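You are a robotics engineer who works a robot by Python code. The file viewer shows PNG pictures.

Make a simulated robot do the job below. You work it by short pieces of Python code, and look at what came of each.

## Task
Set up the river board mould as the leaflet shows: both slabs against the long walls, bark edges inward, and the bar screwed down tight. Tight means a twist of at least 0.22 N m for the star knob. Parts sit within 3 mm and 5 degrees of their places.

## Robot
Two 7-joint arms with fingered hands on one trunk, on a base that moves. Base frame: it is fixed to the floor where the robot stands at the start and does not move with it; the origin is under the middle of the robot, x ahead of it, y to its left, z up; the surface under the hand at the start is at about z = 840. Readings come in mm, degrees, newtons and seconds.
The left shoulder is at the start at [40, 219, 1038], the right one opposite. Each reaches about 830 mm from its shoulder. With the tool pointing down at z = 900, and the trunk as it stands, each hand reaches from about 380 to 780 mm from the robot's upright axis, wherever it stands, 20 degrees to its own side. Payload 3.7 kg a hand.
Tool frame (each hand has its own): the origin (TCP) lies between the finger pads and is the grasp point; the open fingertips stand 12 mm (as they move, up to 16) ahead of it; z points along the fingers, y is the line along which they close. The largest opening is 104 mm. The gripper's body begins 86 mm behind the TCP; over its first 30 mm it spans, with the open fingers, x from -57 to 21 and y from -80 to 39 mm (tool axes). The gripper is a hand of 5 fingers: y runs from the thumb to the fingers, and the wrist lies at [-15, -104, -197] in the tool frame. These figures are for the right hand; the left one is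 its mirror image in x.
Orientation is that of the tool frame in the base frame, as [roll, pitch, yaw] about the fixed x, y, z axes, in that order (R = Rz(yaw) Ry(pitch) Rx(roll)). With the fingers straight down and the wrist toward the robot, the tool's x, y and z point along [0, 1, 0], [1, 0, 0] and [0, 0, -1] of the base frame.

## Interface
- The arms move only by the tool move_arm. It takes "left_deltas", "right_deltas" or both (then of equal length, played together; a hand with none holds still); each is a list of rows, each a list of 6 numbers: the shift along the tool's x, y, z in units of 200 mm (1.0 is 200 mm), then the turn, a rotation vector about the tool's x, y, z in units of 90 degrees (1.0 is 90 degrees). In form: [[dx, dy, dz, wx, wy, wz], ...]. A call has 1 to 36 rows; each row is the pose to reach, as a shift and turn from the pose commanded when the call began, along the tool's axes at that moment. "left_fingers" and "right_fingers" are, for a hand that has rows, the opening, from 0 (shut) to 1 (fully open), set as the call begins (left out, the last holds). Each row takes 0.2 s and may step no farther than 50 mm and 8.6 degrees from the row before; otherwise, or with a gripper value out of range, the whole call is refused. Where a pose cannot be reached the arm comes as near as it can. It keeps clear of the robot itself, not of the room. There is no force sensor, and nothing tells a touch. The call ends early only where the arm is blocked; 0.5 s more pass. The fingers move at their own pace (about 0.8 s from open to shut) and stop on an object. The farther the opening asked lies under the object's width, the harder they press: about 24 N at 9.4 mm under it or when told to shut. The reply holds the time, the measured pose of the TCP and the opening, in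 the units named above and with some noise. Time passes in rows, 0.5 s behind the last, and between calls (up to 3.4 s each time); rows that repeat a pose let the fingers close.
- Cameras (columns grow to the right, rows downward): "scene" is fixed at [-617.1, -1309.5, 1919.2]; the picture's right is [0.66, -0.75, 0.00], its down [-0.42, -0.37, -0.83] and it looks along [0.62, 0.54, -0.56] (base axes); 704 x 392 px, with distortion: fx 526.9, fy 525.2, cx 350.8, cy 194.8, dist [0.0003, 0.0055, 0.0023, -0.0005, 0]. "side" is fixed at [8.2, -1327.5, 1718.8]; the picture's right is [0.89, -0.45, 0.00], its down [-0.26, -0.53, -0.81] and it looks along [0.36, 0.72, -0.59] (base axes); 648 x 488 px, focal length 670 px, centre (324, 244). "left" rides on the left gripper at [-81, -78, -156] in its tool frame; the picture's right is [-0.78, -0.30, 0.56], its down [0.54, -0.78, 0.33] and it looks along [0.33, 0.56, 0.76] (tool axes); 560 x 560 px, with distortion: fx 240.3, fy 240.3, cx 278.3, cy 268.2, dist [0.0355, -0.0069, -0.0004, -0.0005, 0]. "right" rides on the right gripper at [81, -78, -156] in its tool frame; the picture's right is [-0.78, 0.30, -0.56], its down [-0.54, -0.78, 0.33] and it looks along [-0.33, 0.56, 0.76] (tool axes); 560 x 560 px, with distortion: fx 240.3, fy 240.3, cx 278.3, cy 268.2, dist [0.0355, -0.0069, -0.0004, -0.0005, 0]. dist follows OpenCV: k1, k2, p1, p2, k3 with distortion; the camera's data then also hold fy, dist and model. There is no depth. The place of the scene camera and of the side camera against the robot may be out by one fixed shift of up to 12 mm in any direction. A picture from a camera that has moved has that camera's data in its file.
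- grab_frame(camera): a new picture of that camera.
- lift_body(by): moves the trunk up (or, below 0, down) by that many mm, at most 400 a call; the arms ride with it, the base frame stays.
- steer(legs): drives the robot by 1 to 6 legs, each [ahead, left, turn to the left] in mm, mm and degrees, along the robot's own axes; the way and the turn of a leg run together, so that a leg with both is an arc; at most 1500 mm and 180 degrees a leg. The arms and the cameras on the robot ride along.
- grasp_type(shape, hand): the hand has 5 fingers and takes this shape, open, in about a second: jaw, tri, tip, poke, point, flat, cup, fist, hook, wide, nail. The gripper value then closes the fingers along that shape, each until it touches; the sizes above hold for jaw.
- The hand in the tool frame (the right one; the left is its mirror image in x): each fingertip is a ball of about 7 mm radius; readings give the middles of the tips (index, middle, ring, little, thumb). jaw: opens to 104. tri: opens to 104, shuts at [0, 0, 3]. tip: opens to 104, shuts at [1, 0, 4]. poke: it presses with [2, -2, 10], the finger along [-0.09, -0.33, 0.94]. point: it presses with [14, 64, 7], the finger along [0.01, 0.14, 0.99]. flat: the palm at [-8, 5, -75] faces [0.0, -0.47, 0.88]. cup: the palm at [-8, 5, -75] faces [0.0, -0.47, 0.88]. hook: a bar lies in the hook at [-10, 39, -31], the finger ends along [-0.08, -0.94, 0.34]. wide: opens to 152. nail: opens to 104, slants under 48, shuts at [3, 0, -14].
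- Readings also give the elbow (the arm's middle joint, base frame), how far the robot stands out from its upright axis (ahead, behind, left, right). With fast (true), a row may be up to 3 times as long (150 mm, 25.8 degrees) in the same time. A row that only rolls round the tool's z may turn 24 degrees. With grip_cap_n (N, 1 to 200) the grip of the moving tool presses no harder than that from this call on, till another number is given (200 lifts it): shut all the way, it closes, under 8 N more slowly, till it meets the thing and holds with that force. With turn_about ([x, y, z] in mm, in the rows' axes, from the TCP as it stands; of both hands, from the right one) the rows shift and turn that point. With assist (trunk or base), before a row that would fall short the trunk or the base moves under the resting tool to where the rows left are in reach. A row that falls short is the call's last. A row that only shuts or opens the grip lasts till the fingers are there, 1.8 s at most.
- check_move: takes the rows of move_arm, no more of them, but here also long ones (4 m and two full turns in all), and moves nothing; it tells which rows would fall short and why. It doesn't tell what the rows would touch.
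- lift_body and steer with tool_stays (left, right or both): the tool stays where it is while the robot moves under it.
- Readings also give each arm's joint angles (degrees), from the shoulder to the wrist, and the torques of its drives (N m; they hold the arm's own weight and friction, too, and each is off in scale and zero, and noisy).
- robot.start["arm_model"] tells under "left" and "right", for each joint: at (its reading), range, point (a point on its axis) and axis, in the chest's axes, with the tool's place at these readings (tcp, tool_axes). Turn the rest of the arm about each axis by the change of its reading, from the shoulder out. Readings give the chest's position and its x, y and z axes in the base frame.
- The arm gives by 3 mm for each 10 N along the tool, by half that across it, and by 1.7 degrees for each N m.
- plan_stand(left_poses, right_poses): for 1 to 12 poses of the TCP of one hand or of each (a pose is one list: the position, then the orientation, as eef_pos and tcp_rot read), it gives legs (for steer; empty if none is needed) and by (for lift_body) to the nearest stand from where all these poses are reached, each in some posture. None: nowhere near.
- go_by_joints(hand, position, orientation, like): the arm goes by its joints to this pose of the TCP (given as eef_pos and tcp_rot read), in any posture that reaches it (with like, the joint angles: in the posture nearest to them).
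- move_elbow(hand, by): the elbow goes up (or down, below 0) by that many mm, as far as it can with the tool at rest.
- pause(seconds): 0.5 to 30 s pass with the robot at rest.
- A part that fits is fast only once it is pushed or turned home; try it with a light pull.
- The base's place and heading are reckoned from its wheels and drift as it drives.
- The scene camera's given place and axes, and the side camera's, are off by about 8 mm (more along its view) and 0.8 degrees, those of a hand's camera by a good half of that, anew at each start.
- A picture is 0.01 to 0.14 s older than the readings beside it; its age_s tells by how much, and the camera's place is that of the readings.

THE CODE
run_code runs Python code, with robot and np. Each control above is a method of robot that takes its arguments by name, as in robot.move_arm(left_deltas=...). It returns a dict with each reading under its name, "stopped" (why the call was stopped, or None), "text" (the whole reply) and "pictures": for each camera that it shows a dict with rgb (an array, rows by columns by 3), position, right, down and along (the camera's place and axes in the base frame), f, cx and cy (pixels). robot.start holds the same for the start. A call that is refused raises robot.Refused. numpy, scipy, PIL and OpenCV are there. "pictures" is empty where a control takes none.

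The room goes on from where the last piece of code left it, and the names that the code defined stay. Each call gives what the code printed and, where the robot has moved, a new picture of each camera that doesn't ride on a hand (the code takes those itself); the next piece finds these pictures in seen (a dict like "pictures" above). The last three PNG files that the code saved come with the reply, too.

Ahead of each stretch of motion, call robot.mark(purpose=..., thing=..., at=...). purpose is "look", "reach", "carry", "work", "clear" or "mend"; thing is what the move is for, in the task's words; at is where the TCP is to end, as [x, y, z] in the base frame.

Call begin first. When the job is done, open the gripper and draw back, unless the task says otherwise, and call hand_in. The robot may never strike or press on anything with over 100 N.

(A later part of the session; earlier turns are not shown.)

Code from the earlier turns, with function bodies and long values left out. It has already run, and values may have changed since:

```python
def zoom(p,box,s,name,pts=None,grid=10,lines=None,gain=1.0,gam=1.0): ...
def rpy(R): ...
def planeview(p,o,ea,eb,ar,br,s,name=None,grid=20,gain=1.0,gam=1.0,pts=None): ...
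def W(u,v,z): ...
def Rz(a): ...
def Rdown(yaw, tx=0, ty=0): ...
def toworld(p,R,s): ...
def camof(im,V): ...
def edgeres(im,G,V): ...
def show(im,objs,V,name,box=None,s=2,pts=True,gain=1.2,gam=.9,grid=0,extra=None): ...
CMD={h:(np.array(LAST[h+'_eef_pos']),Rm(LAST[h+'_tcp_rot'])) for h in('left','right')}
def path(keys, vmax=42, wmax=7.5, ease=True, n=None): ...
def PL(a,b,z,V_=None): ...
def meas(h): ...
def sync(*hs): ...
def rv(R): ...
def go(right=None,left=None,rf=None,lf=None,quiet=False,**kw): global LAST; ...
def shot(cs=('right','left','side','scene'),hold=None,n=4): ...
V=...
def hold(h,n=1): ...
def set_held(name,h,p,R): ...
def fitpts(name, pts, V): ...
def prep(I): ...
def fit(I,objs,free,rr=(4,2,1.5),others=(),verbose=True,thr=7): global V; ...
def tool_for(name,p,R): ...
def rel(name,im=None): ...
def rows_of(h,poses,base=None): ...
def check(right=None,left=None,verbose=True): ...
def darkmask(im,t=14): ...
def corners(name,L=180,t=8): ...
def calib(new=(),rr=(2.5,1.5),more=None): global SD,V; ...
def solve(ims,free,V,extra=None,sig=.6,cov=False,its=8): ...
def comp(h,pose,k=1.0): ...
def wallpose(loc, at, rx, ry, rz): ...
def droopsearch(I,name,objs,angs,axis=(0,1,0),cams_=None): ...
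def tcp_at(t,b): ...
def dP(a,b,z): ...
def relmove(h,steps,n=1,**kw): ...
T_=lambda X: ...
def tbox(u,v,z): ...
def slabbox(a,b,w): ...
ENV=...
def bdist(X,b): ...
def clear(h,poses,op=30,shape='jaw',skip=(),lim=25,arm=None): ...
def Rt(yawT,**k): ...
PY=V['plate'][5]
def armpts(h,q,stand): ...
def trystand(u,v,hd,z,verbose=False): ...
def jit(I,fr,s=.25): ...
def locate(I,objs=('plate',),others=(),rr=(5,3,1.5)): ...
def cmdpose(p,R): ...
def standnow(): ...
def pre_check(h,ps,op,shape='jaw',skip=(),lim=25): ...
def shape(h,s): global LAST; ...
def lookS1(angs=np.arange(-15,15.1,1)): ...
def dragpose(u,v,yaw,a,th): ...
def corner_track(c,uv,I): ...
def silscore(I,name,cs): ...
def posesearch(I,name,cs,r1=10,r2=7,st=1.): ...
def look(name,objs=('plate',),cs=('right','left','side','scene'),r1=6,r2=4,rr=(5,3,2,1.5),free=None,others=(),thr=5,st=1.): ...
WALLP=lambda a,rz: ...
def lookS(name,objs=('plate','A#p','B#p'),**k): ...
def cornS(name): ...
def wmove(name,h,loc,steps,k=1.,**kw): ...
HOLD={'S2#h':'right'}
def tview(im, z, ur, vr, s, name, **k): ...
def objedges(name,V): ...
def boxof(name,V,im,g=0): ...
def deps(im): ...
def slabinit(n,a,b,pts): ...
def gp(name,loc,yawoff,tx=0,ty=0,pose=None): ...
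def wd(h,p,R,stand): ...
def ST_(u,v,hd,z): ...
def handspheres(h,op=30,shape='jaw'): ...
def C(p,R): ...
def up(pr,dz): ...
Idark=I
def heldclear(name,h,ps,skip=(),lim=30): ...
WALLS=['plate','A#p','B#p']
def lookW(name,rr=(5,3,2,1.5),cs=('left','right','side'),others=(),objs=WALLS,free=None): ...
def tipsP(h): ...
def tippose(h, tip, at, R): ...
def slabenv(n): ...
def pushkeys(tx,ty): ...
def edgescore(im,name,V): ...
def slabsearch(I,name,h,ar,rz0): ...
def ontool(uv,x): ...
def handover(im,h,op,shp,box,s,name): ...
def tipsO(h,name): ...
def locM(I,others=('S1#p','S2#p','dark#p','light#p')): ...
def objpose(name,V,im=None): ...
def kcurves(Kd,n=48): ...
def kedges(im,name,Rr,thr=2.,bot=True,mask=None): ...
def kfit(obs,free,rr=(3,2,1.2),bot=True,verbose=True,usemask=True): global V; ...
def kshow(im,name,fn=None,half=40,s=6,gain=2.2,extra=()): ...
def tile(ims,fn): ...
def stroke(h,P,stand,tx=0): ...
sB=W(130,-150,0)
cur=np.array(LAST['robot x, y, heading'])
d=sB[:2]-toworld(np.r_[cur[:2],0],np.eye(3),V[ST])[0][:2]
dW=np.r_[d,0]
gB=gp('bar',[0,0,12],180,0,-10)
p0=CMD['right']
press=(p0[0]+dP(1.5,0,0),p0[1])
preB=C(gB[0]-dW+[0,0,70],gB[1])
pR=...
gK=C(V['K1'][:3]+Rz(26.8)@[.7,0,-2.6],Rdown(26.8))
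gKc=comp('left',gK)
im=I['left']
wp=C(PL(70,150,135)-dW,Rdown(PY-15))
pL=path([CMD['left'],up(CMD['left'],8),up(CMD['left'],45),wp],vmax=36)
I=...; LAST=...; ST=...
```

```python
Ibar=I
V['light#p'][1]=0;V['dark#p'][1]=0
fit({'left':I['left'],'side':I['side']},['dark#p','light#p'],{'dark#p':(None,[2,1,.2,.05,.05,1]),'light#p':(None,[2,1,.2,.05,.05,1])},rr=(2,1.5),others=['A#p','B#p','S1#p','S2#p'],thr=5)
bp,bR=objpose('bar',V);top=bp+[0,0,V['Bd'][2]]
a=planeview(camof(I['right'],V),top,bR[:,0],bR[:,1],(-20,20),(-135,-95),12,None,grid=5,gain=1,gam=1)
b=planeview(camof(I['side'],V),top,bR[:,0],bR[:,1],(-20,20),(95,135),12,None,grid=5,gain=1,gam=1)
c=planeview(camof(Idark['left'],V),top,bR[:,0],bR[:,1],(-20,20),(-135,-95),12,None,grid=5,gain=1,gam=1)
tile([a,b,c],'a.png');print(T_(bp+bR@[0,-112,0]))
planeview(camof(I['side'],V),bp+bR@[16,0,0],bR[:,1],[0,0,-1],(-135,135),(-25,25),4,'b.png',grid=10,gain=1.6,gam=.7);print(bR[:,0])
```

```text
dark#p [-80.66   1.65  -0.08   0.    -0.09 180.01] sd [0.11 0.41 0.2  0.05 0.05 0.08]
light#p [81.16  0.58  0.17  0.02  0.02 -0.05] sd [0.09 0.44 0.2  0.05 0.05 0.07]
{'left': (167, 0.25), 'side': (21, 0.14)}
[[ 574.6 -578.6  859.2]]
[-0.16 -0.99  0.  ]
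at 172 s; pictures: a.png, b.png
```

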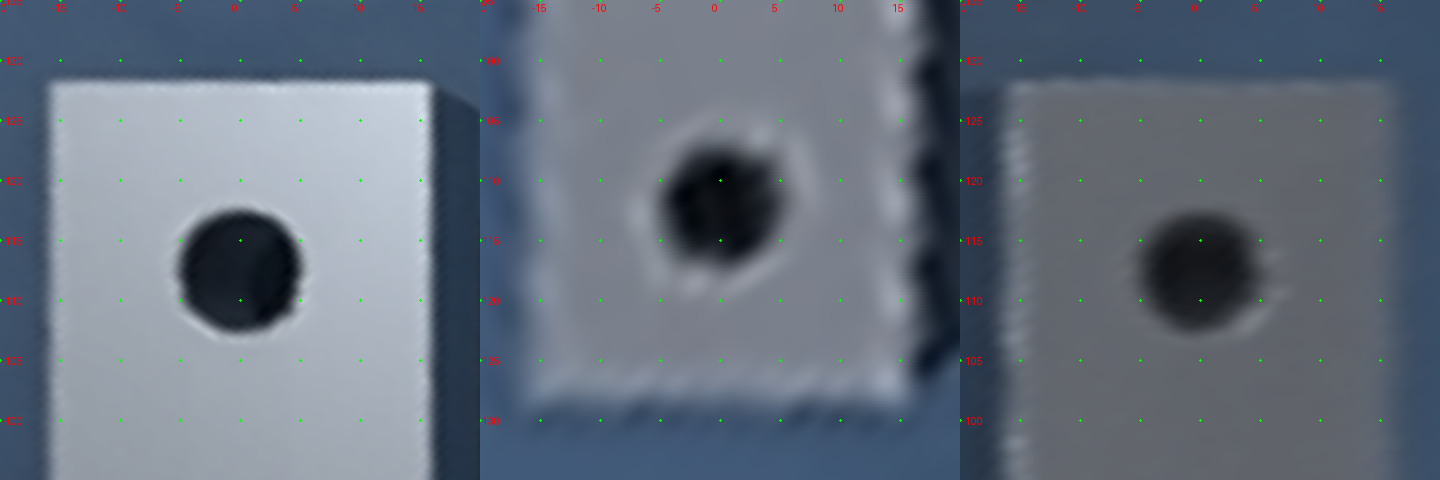

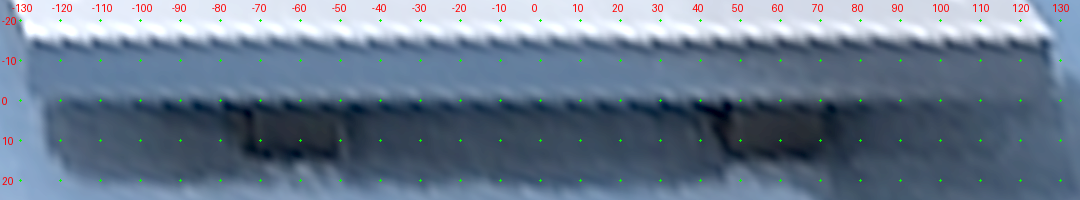

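```python
gB=gp('bar',[0,0.7,11.5],180,0,-10);g=C(*gB)
ps=path([CMD['right'],up(g,25),g],vmax=25);pre_check('right',ps,49,'tri')
if check(right=ps):
    go(right=ps[:-1],rf=52,quiet=True)
    go(right=[comp('right',g)],rf=48)
    print(tipsO('right','bar'))
    go(right=[comp('right',g)]+[comp('right',g)]*4,rf=0,grip_cap_n=18);print(LAST['right_fingertips'],tipsO('right','bar'))
```

```text
right 4 rows; ik 0.001 [ 108.   67. -114.   51.  138.  -85. -103.] {'bar': (7.0, 'thumb', 3), 'table': (16.6, 'index', 3)}
every row is in reach
t 173.7
right pos [ 595.17 -670.97  869.62] err [-0.83 -0.02 -0.35] roterr [-0.2   0.29 -0.19] open 46.3 q [ 106.   67. -112.   52.  137.  -86. -103.]
[[-30.5  -8.4   5.5]
 [-30.7   9.9   7.7]
 [ 30.6   0.3   7.4]]
t 175.1
right pos [ 597.86 -670.35  871.14] err [1.03 0.1  0.07] roterr [ 0.18  0.02 -0.36] open 26.2 q [ 106.   67. -111.   51.  137.  -86. -103.]
[[9.3, 20.6, 3.4], [-9.0, 20.5, 3.4], [-25.1, -6.4, -57.5], [-37.2, -8.9, -64.6], [-0.1, -20.7, 3.2]] [[-21.1  -6.    7.1]
 [-20.9  12.   10.3]
 [ 20.3   3.1   8.6]]
at 175 s; pictures: scene, side
```

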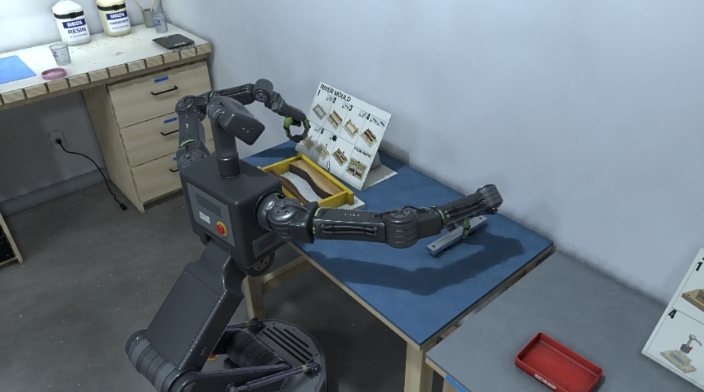

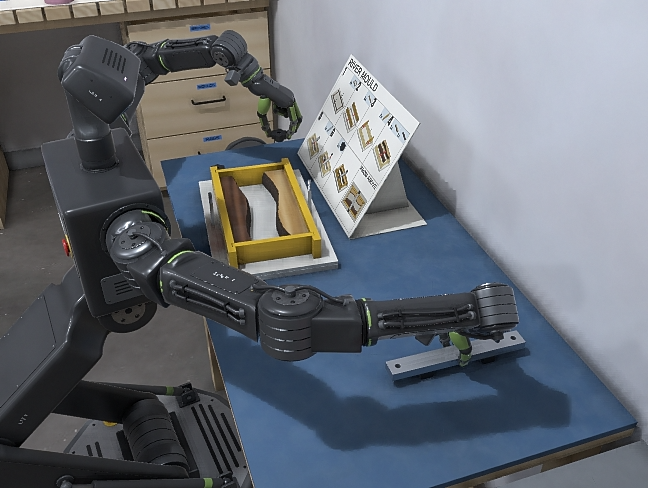

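```python
set_held('bar#h','right',*objpose('bar',V));HOLD['bar#h']='right';ENV.pop('bar',None);print(V['bar#h'])
robot.mark(purpose='carry',thing='bar',at=[float(x) for x in PL(0,0,62)])
relmove('right',[(0,0,6,1),(-2,2,18,1),(-6,8,34,1)])
I=look('bar#h',objs=(),cs=('right','side','scene'),r1=0,rr=(8,5,3,1.5))
print(LAST['right_fingertips']);print(rpy(objpose('bar#h',V,I['right'])[1]));print(tipsO('right','bar#h'))
show(I['right'],['bar#h'],V,'a.png',None,2,gain=1.1,gam=.9)
```

```text
[  4.59  -0.49  11.28 169.79   0.38 -90.24]
t 176.2
right pos [ 594.38 -661.46  905.58] err [ 1.63 -0.14  0.51] roterr [ 0.13  0.07 -0.3 ] open 24.3 q [ 112.   68. -113.   54.  136.  -88.  -99.]
bar#h [  2.04   3.09   9.29 171.52 -14.3  -88.85] sd [0.37 1.19 1.19 0.34 4.42 0.68]
jjright [-0.04  0.08  0.01 -0.   -0.   -0.  ] sd [0.24 0.23 0.25 0.03 0.03 0.03]
{'right': (69, 0.03), 'side': (32, 0.06), 'scene': (2, 2.08)}
[[9.0, 19.9, 4.7], [-9.0, 20.5, 3.4], [-25.3, -6.8, -64.2], [-36.8, -5.0, -70.4], [-0.1, -20.7, 3.2]]
[  2.02  14.63 -97.84]
[[-17.3  -7.3  -0.7]
 [-18.5  10.4   2.9]
 [ 21.5   0.9  12. ]]
at 176 s; pictures: scene, side, a.png
```

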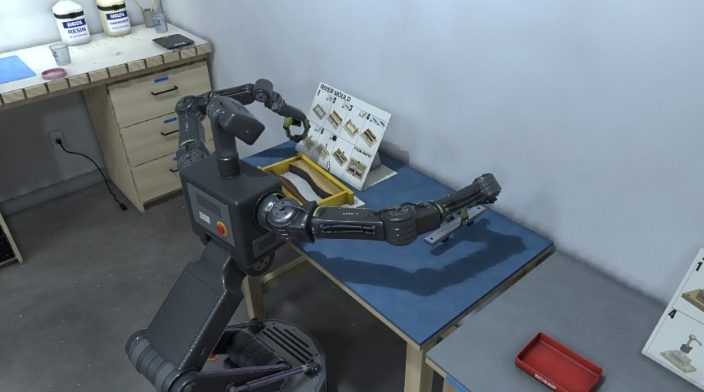

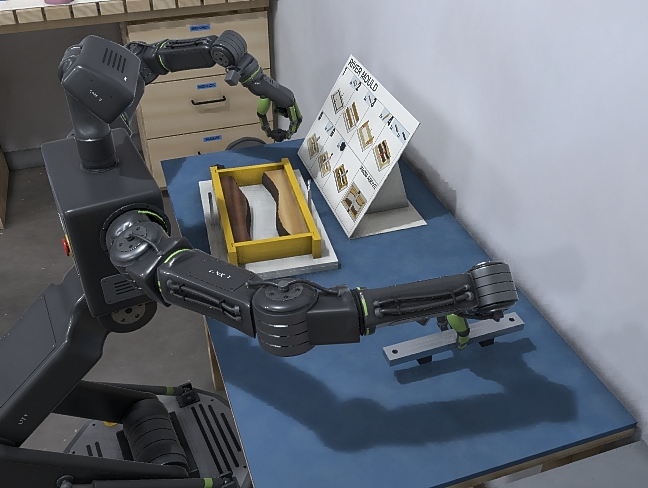

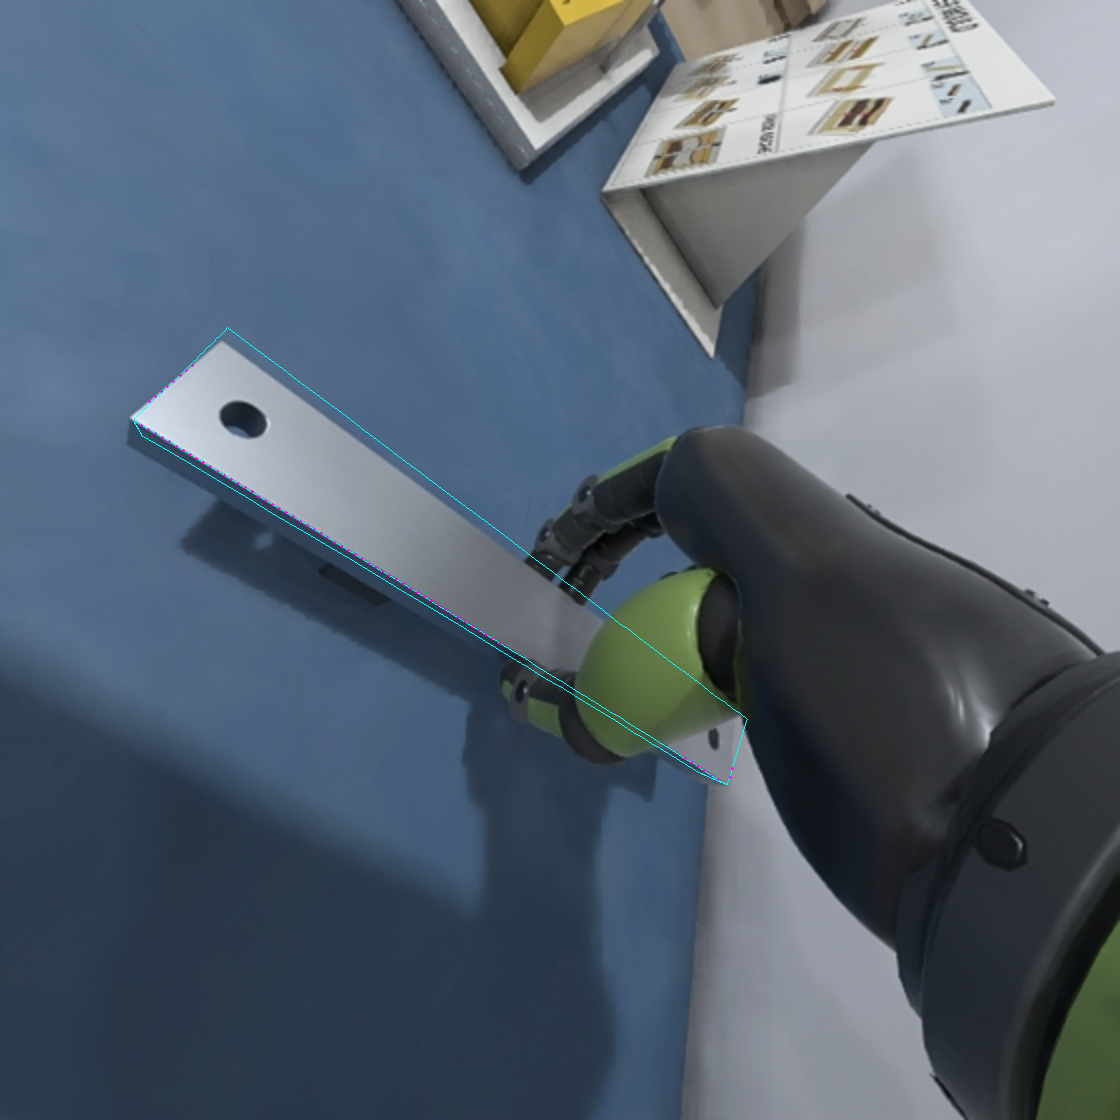

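```python
im=I['right'];px=lambda x,y,s=2:np.array([x/s-.5,y/s-.5])
V['bar#h']=np.array([4.59,-.49,11.28,169.79,.38,-90.24])
print(fitpts('bar#h',[(im,[-16,-128.2,15.7],px(222,341)),(im,[16,-128.2,15.7],px(131,418)),(im,[16,-128.2,0],px(127,444)),(im,[0,-112.3,15.7],px(243,419)),(im,[0,112.3,15.7],px(713,739))],V),V['bar#h'])
_oe2=objedges
def objedges(name,V):
    E=_oe2(name,V)
    return E
fit(I,['bar#h'],jit(I,{'bar#h':(None,[3,3,3,3,3,3])}),rr=(2,1.5),thr=4)
print(rpy(objpose('bar#h',V,I['right'])[1]));print(tipsO('right','bar#h'))
def holes(name,im,z=15.7):
    p,R=objpose(name,V,im);t=np.linspace(0,2*np.pi,20);return [p+np.c_[5.1*np.cos(t),s*112.3+5.1*np.sin(t),0*t+z]@R.T for s in(-1,1)]
show(I['right'],['bar#h'],V,'a.png',(40,140,400,420),3,gain=1.1,gam=.9,extra=holes('bar#h',im))
```

```text
[ 0.15  0.15 -0.61 -0.36  0.3   0.06  0.26  0.26 -0.04 -0.11] [  3.46  -0.62  13.52 172.42   0.16 -90.57]
bar#h [  3.2   -1.    12.91 172.14   0.46 -90.86] sd [0.24 0.23 0.25 0.11 0.22 0.08]
jjright [-0.19  0.14  0.   -0.01 -0.01  0.01] sd [0.2  0.18 0.25 0.03 0.03 0.03]
{'right': (173, 0.04), 'side': (71, 0.1), 'scene': (4, 0.04)}
[  2.31  -0.25 -98.53]
[[-20.9  -6.6   7.5]
 [-21.2  11.1  11.3]
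 [ 19.8   1.7   9.9]]
at 176 s; pictures: a.png
```

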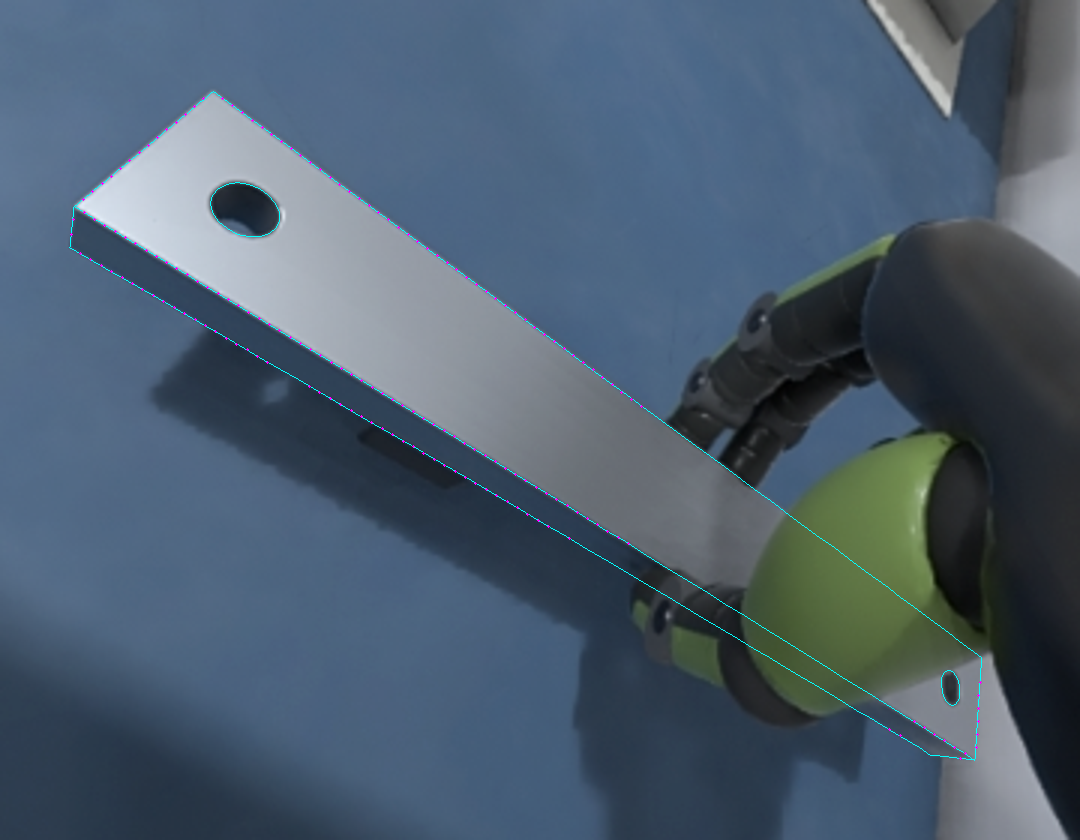

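```python
end=tool_for('bar#h',*wallpose([0,0,0],[0,0,95],0,0,-90))
m1=(end[0]+dP(150,-420,-15),end[1]);m2=(end[0]+dP(8,-110,10),end[1])
ps=path([CMD['right'],m1,m2,end],vmax=40)
pre_check('right',ps,26,'tri');heldclear('bar#h','right',ps,skip=('table',))
if check(right=ps):
    go(right=ps)
    def lookB(rr=(4,2.5,1.5)):
        I=prep(shot(('left','right','side'),hold=dict(HOLD),n=6))
        fit(I,['bar#h']+WALLS,jit(I,{ST:(None,[1,1,.1]),'A#p':WALLP(-88.1,180),'B#p':WALLP(88.1,0),'bar#h':(None,[3,3,3,4,2,3])}),rr=rr,others=['S1#p','S2#p','dark#p','light#p'],thr=4,verbose=False)
        p,R=rel('bar#h',I['right']);print(V['bar#h'],V[ST],'in plate',p,rpy(R),'\n holes',p+R@[0,-112.3,0],p+R@[0,112.3,0],{c:(len(edgeres(im,im['G'],V)),round(float(np.median(abs(edgeres(im,im['G'],V)))),2)) for c,im in I.items()});return I
    I=lookB(rr=(7,4,2.5,1.5))
    t=np.linspace(0,2*np.pi,20);studs=[np.array([PL(s*112+4*np.cos(x),4*np.sin(x),83) for x in t]) for s in(-1,1)]
    show(I['right'],['bar#h'],V,'a.png',None,2,gain=1.1,gam=.9,extra=holes('bar#h',I['right'])+studs)
    show(I['left'],['bar#h'],V,'b.png',(340,120,560,340),4,gain=1.1,gam=.9,extra=holes('bar#h',I['right'])+studs)
```

```text
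right 17 rows; ik 0.0 [ 132.   23. -107.  118.  108.  -39.   15.] {}
bar#h {'studN': (1.1, 15), 'studF': (1.3, 15)}
every row is in reach
t 180.7
right pos [ 459.61 -107.81  971.56] err [ 1.72  0.03 -0.03] roterr [ 0.01 -0.05 -0.19] open 24.5 q [ 131.   24. -107.  118.  107.  -40.   15.]
[  3.4   -1.14  13.71 171.93   0.24 -90.47] [ 2.97  0.9  -0.28] in plate [ 1.17  1.34 94.15] [ -0.17   0.29 -90.59] 
 holes [-111.12    2.5    94.48] [113.46   0.19  93.81] {'left': (285, 0.07), 'right': (428, 0.08), 'side': (84, 0.13)}
at 181 s; pictures: scene, side, a.png, b.png
```

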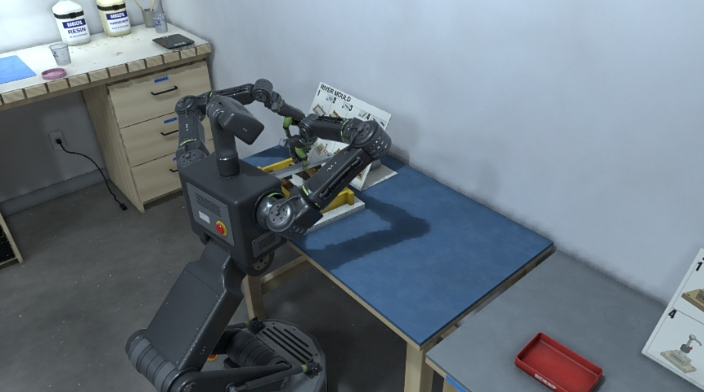

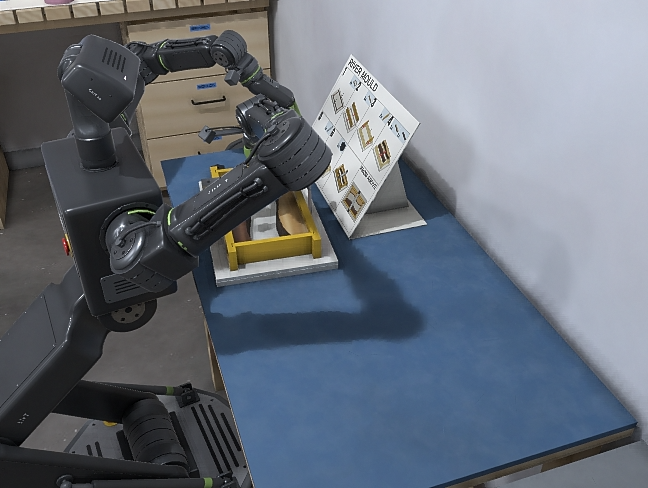

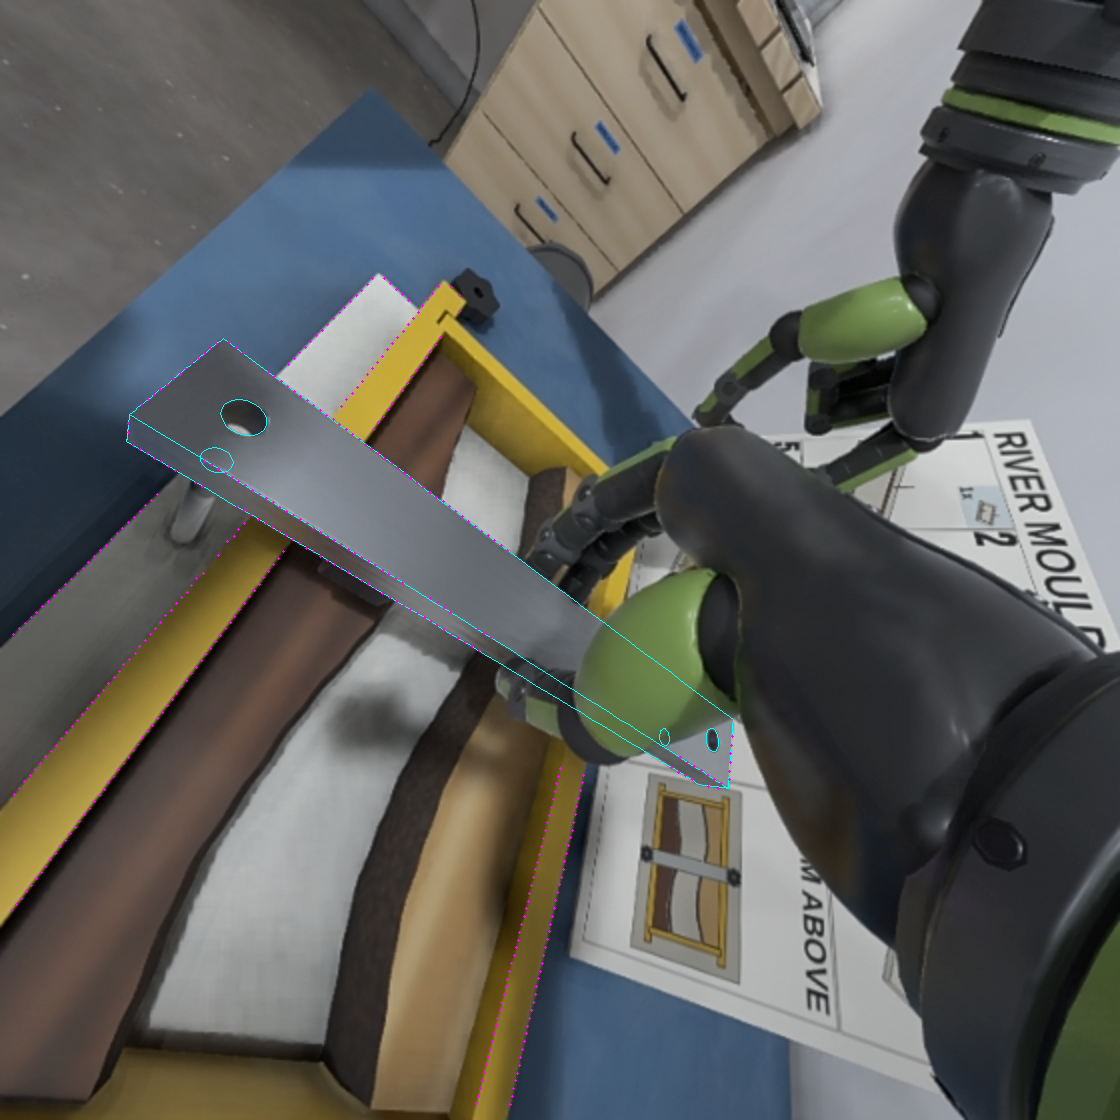

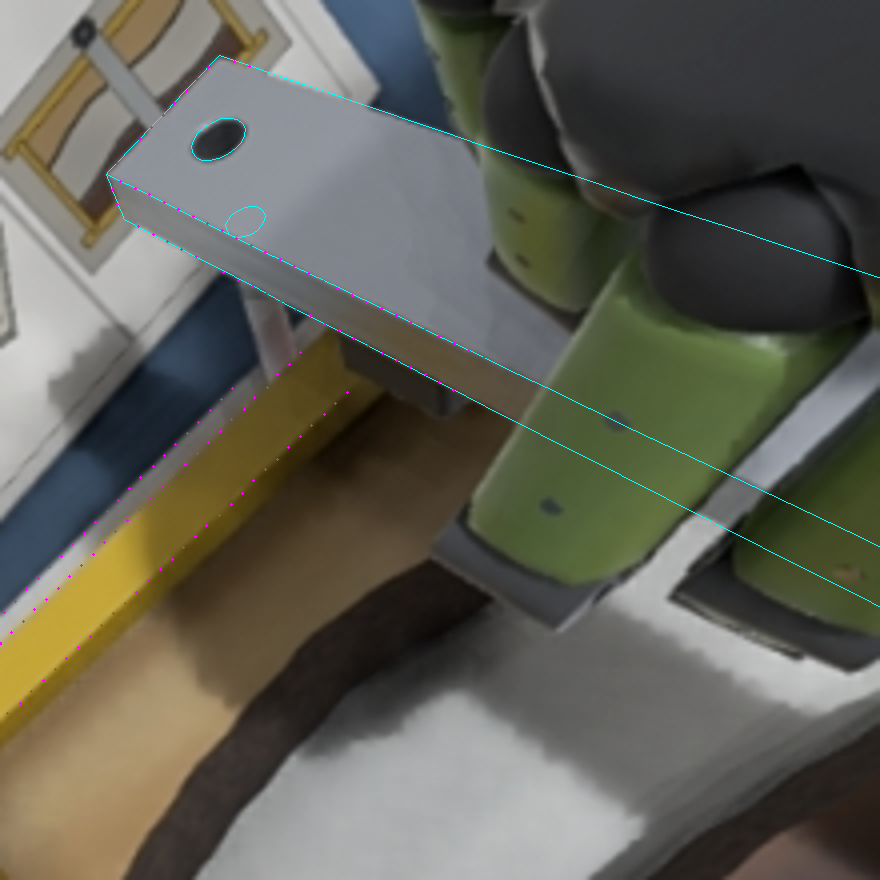

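```python
r=wmove('bar#h','right',[0,0,0],[([0,0,89.5],(.5,0,-90),1),([0,0,86.5],(1.0,0,-90),1)])
I=lookB()
```

```text
t 181.6
right pos [ 458.11 -109.29  963.25] err [ 1.94 -0.54 -0.73] roterr [-0.29  0.08 -0.19] open 24.5 q [ 131.   24. -108.  119.  105.  -39.   16.]
[  3.42  -1.17  12.9  171.95   0.14 -90.45] [ 2.69  0.32 -0.21] in plate [ 0.05 -0.64 86.61] [  0.96  -0.22 -89.92] 
 holes [-112.24   -0.79   84.74] [112.33  -0.48  88.48] {'left': (296, 0.08), 'right': (437, 0.07), 'side': (84, 0.14)}
at 182 s; pictures: scene, side
```

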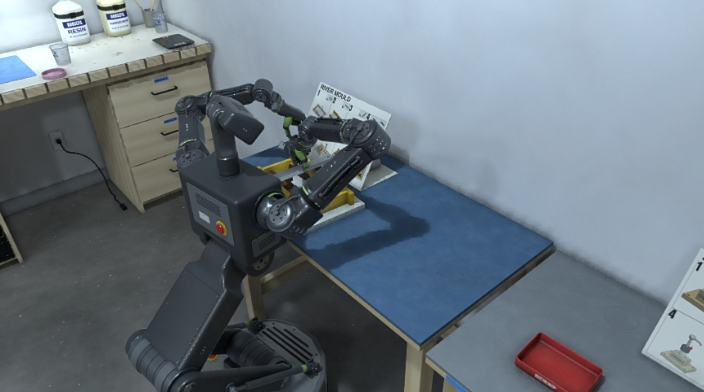

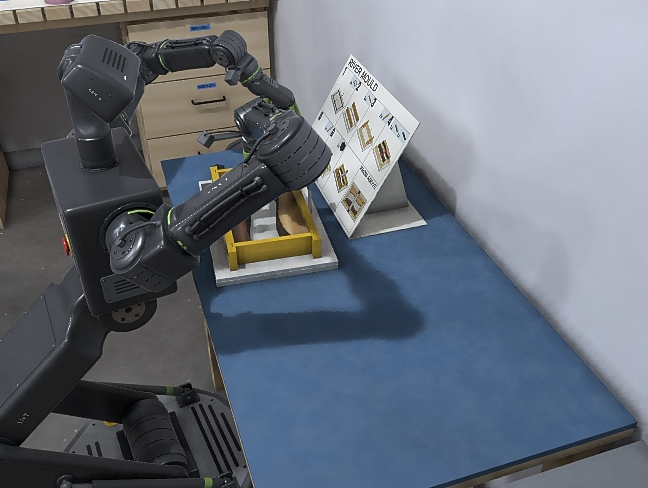

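```python
r=wmove('bar#h','right',[0,0,0],[([0,0,84],(1.0,0,-90),1),([0,0,81],(.7,0,-90),1),([0,0,77],(0,0,-90),2)])
I=lookB()
show(I['right'],['bar#h'],V,'a.png',(40,140,400,420),3,gain=1.1,gam=.9,extra=holes('bar#h',I['right'])+studs)
show(I['left'],['bar#h'],V,'b.png',(340,120,560,340),4,gain=1.1,gam=.9,extra=holes('bar#h',I['right'])+studs)
```

```text
t 182.8
right pos [ 458.88 -108.6   952.65] err [ 2.41 -0.39 -1.69] roterr [ 0.13 -0.14 -0.02] open 24.5 q [ 130.   24. -109.  120.  103.  -37.   17.]
[  3.34  -1.31  12.41 172.25   0.31 -90.45] [ 2.5   0.71 -0.26] in plate [ 0.18  0.11 76.52] [  0.42   0.29 -89.91] 
 holes [-112.12   -0.06   75.69] [112.47   0.27  77.35] {'left': (279, 0.1), 'right': (443, 0.06), 'side': (84, 0.14)}
at 183 s; pictures: scene, side, a.png, b.png
```

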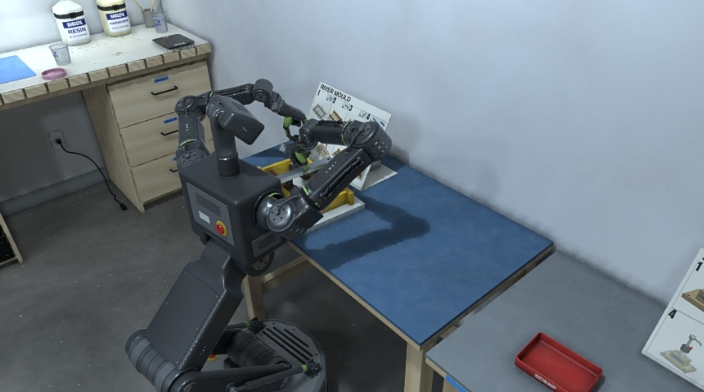

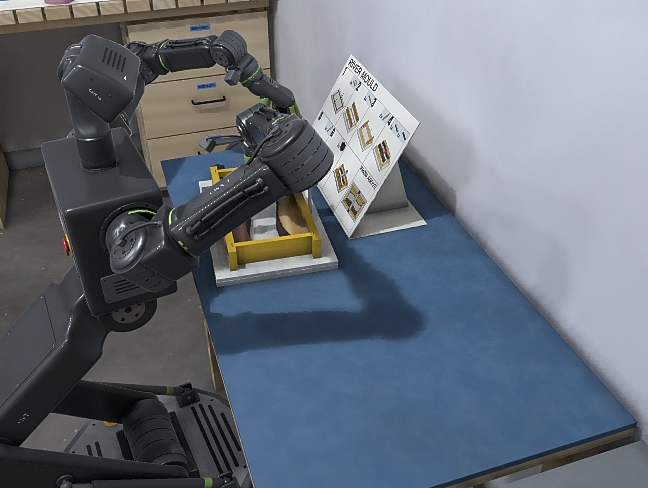

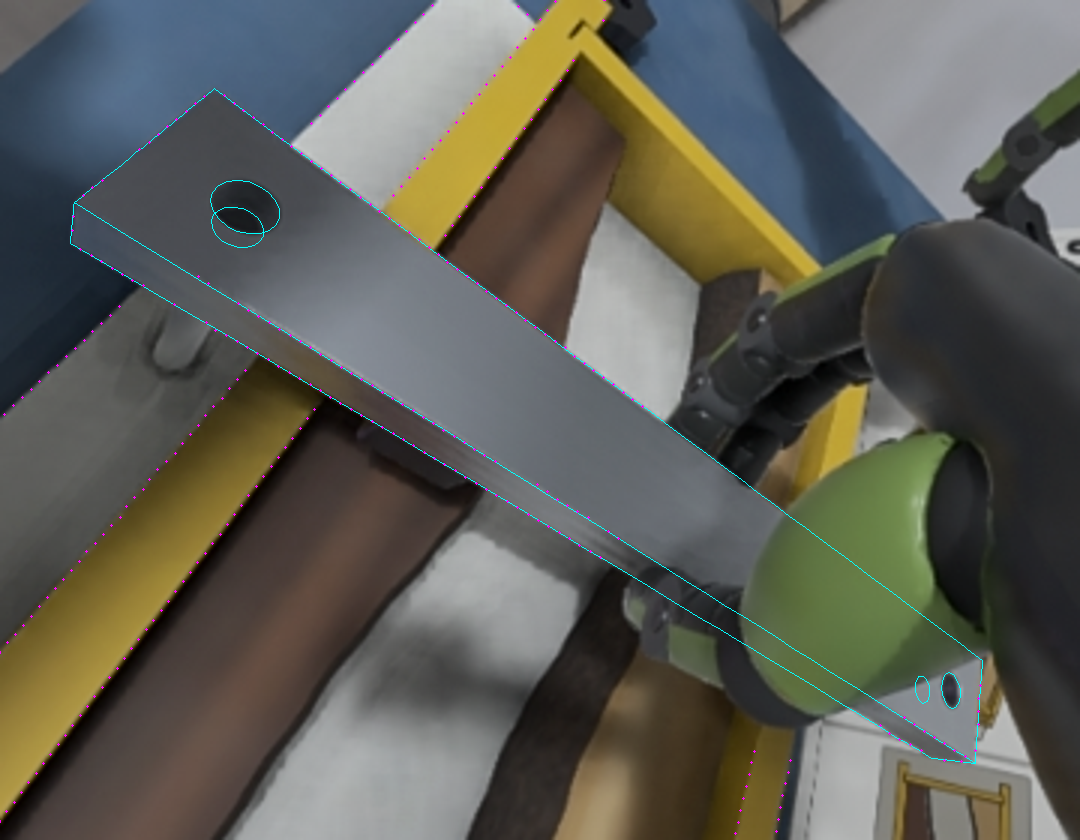

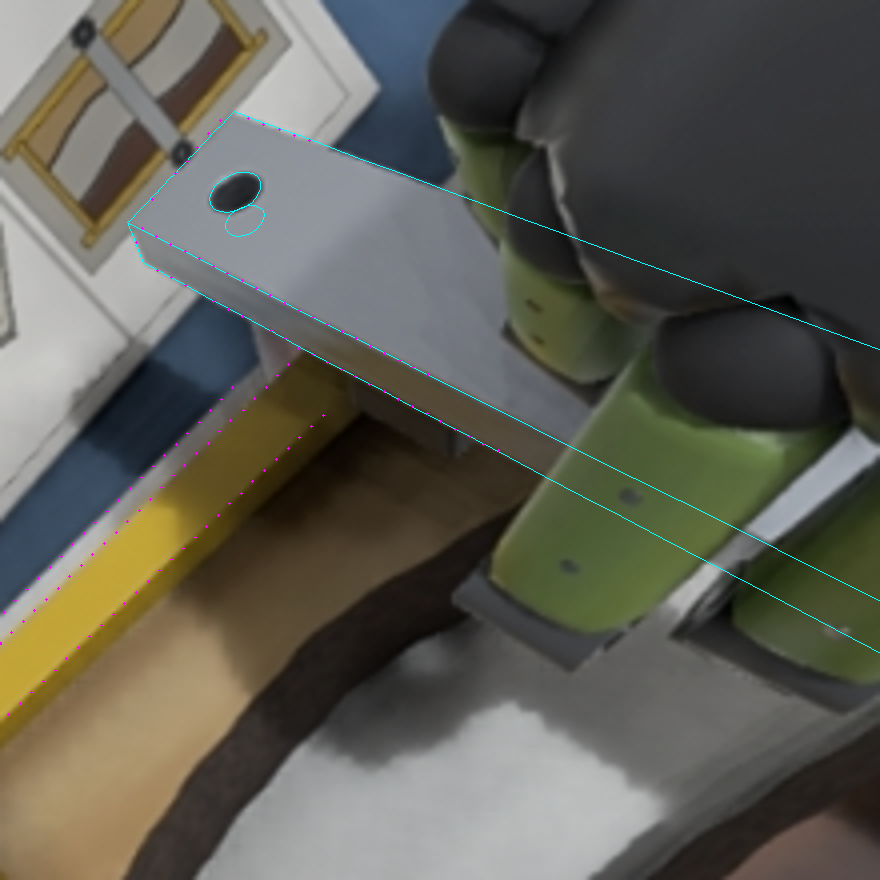

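```python
r=wmove('bar#h','right',[0,0,0],[([0,0,66],(0,0,-90),1),([0,0,55],(0,0,-90),1),([0,0,49.3],(0,0,-90),2)])
I=lookB()
show(I['right'],['bar#h'],V,'a.png',(40,140,400,420),3,gain=1.1,gam=.9,extra=holes('bar#h',I['right'])+studs)
show(I['left'],['bar#h'],V,'b.png',(360,150,480,270),8,gain=1.1,gam=.9,extra=holes('bar#h',I['right'])+studs)
```

```text
t 183.8
right pos [ 458.04 -108.75  928.1 ] err [ 1.65 -0.5   1.  ] roterr [-0.03 -0.37  0.09] open 24.5 q [ 129.   22. -112.  121.   98.  -34.   21.]
[  3.29  -1.3   12.98 172.26   0.35 -90.24] [ 2.64  0.74 -0.27] in plate [-0.39 -0.33 51.43] [  0.27  -0.12 -90.12] 
 holes [-112.68   -0.11   50.9 ] [111.91  -0.56  51.96] {'left': (255, 0.09), 'right': (438, 0.07), 'side': (83, 0.14)}
at 184 s; pictures: scene, side, a.png, b.png
```

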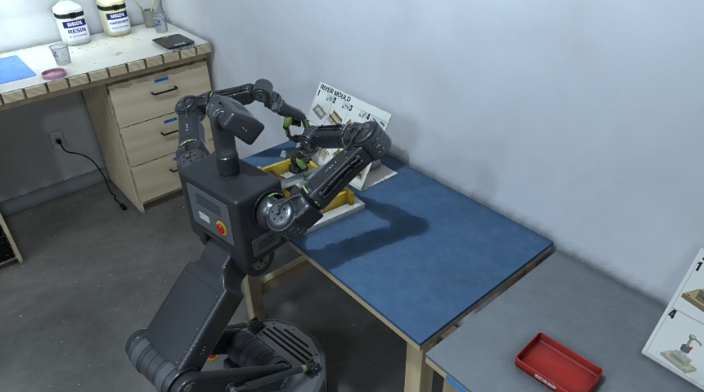

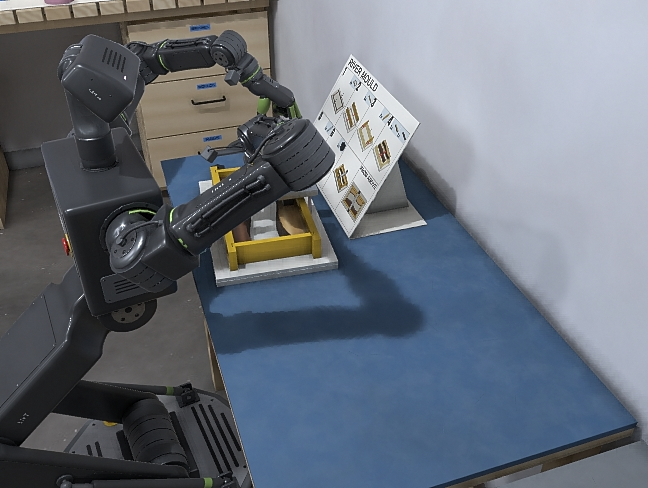

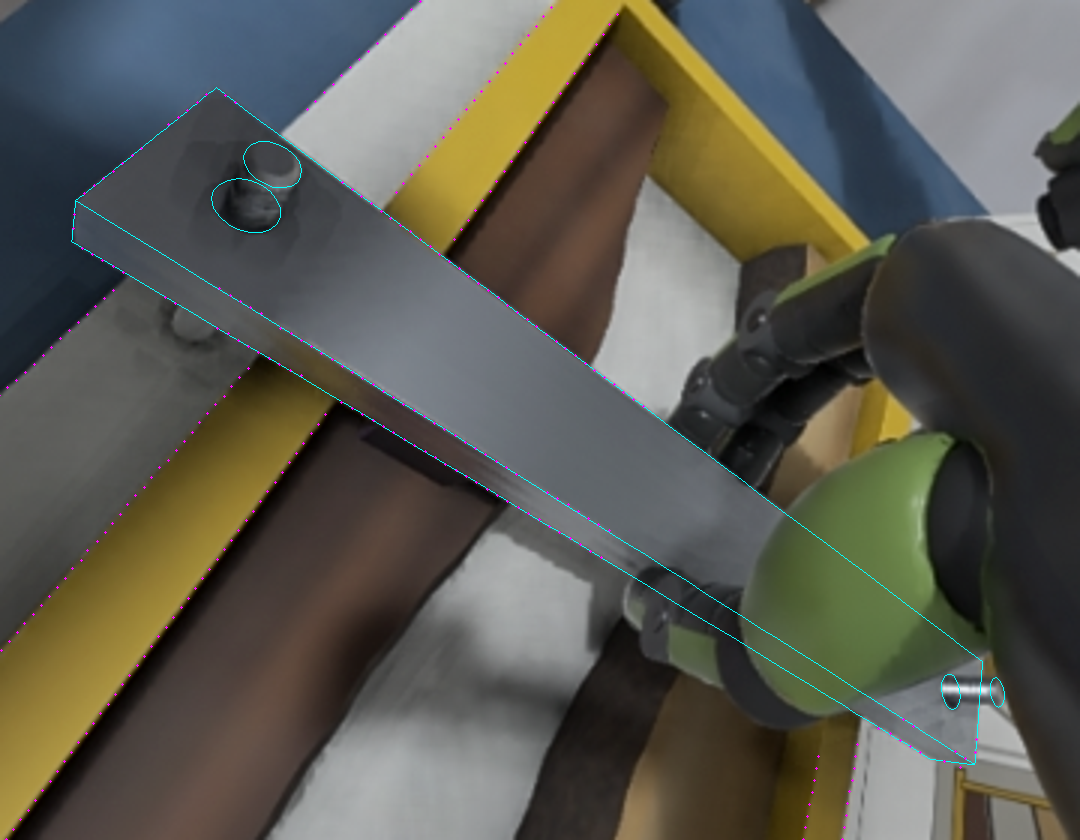

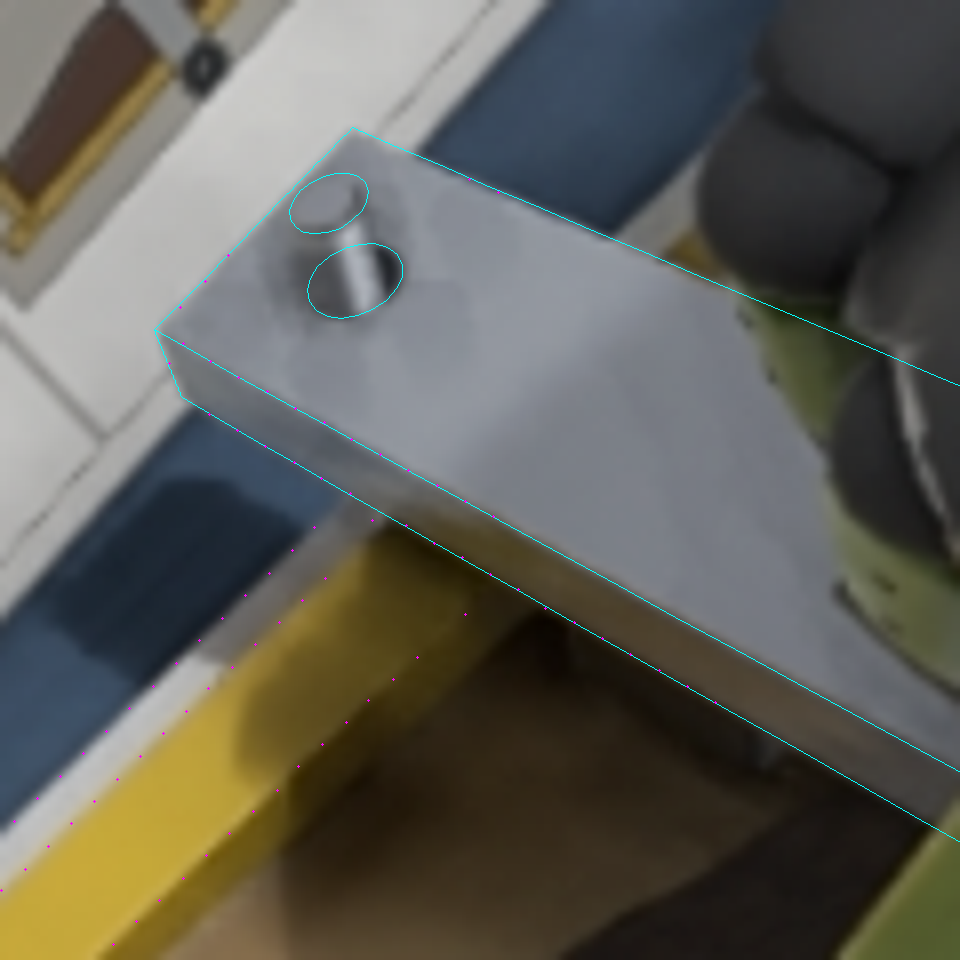

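```python
V['bar#p']=np.array([0,0,51.,0,0,-90.]);ENV['bar']=(*objpose('bar#p',V),np.array([-16,-128,0.]),np.array([16,128,15.7]))
robot.mark(purpose='clear',thing='bar',at=[float(x) for x in PL(20,-235,100)])
go(right=hold('right',2),rf=48,quiet=True);HOLD.pop('bar#h')
wR=C(PL(20,-235,100),Rdown(PY+62))
pR=path([CMD['right'],up(CMD['right'],32),C(PL(5,-90,112),Rdown(PY+80,ty=-6)),wR],vmax=36)
SF=np.array([112.3,0]);H0=70
tl=C(PL(*SF,108),Rdown(H0))
pL=path([CMD['left'],C(PL(100,60,128),Rdown(25)),tl],vmax=30,wmax=8)
pre_check('right',pR,48,'tri',lim=15);pre_check('left',pL,30,'tri',lim=30);print(len(pR),len(pL))
if check(right=pR,left=hold('left',3)+pL):
    robot.mark(purpose='carry',thing='star knob',at=[float(x) for x in PL(*SF,100)])
    go(right=pR,left=hold('left',3)+pL)
    def lookK(name=None,free=None,rr=(4,2.5,1.5),cs=('left','right','side')):
        I=prep(shot(cs,hold=dict(HOLD),n=6))
        fr={ST:(None,[1,1,.1]),'A#p':WALLP(-88.1,180),'B#p':WALLP(88.1,0),'bar#p':(None,[1,1,1,1,1,.5])}
        fit(I,['bar#p']+WALLS,jit(I,fr,s=.5),rr=rr,others=['S1#p','S2#p','dark#p','light#p'],thr=4,verbose=False)
        print(V[ST],'bar',V['bar#p'],{c:(len(edgeres(im,im['G'],V)),round(float(np.median(abs(edgeres(im,im['G'],V)))),2)) for c,im in I.items() if im['G']});return I
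    I=lookK()
    tile([kshow(I['left'],'K1#h',half=70,s=5,extra=studs),kshow(I['right'],'K1#h',half=35,s=10,extra=studs)],'a.png');zoom(I['left'],(0,0,560,560),2,'b.png',grid=0,gain=1.2,gam=.8)
```

```text
right 9 rows; ik 0.0 [ 145.   74. -119.  138.  109.  -60.   15.] {'bar': (12.0, 'thumb', 0)}
left 14 rows; ik 0.0 [ 121.    1. -105.   82.  101. -112.  141.] {'studF': (20.0, 'thumb', 12), 'bar': (29.6, 'index', 13)}
9 14
every row is in reach
t 189.9
right pos [ 427.22 -342.1   962.9 ] err [ 2.9   0.9  -0.46] roterr [-0.01  0.05  0.17] open 49.1 q [ 144.   73. -118.  138.  109.  -60.   16.]
left pos [ 564.93 -133.84  971.78] err [-1.38  0.39  0.41] roterr [-0.07 -0.11  0.11] open 28.4 q [ 127.    1. -112.   84.  107. -106.  140.]
[ 2.38 -0.8  -0.22] bar [ -0.22  -0.95  51.65   0.14   0.29 -90.11] {'left': (360, 0.08), 'right': (426, 0.11), 'side': (68, 0.19)}
at 190 s; pictures: scene, side, a.png, b.png
```

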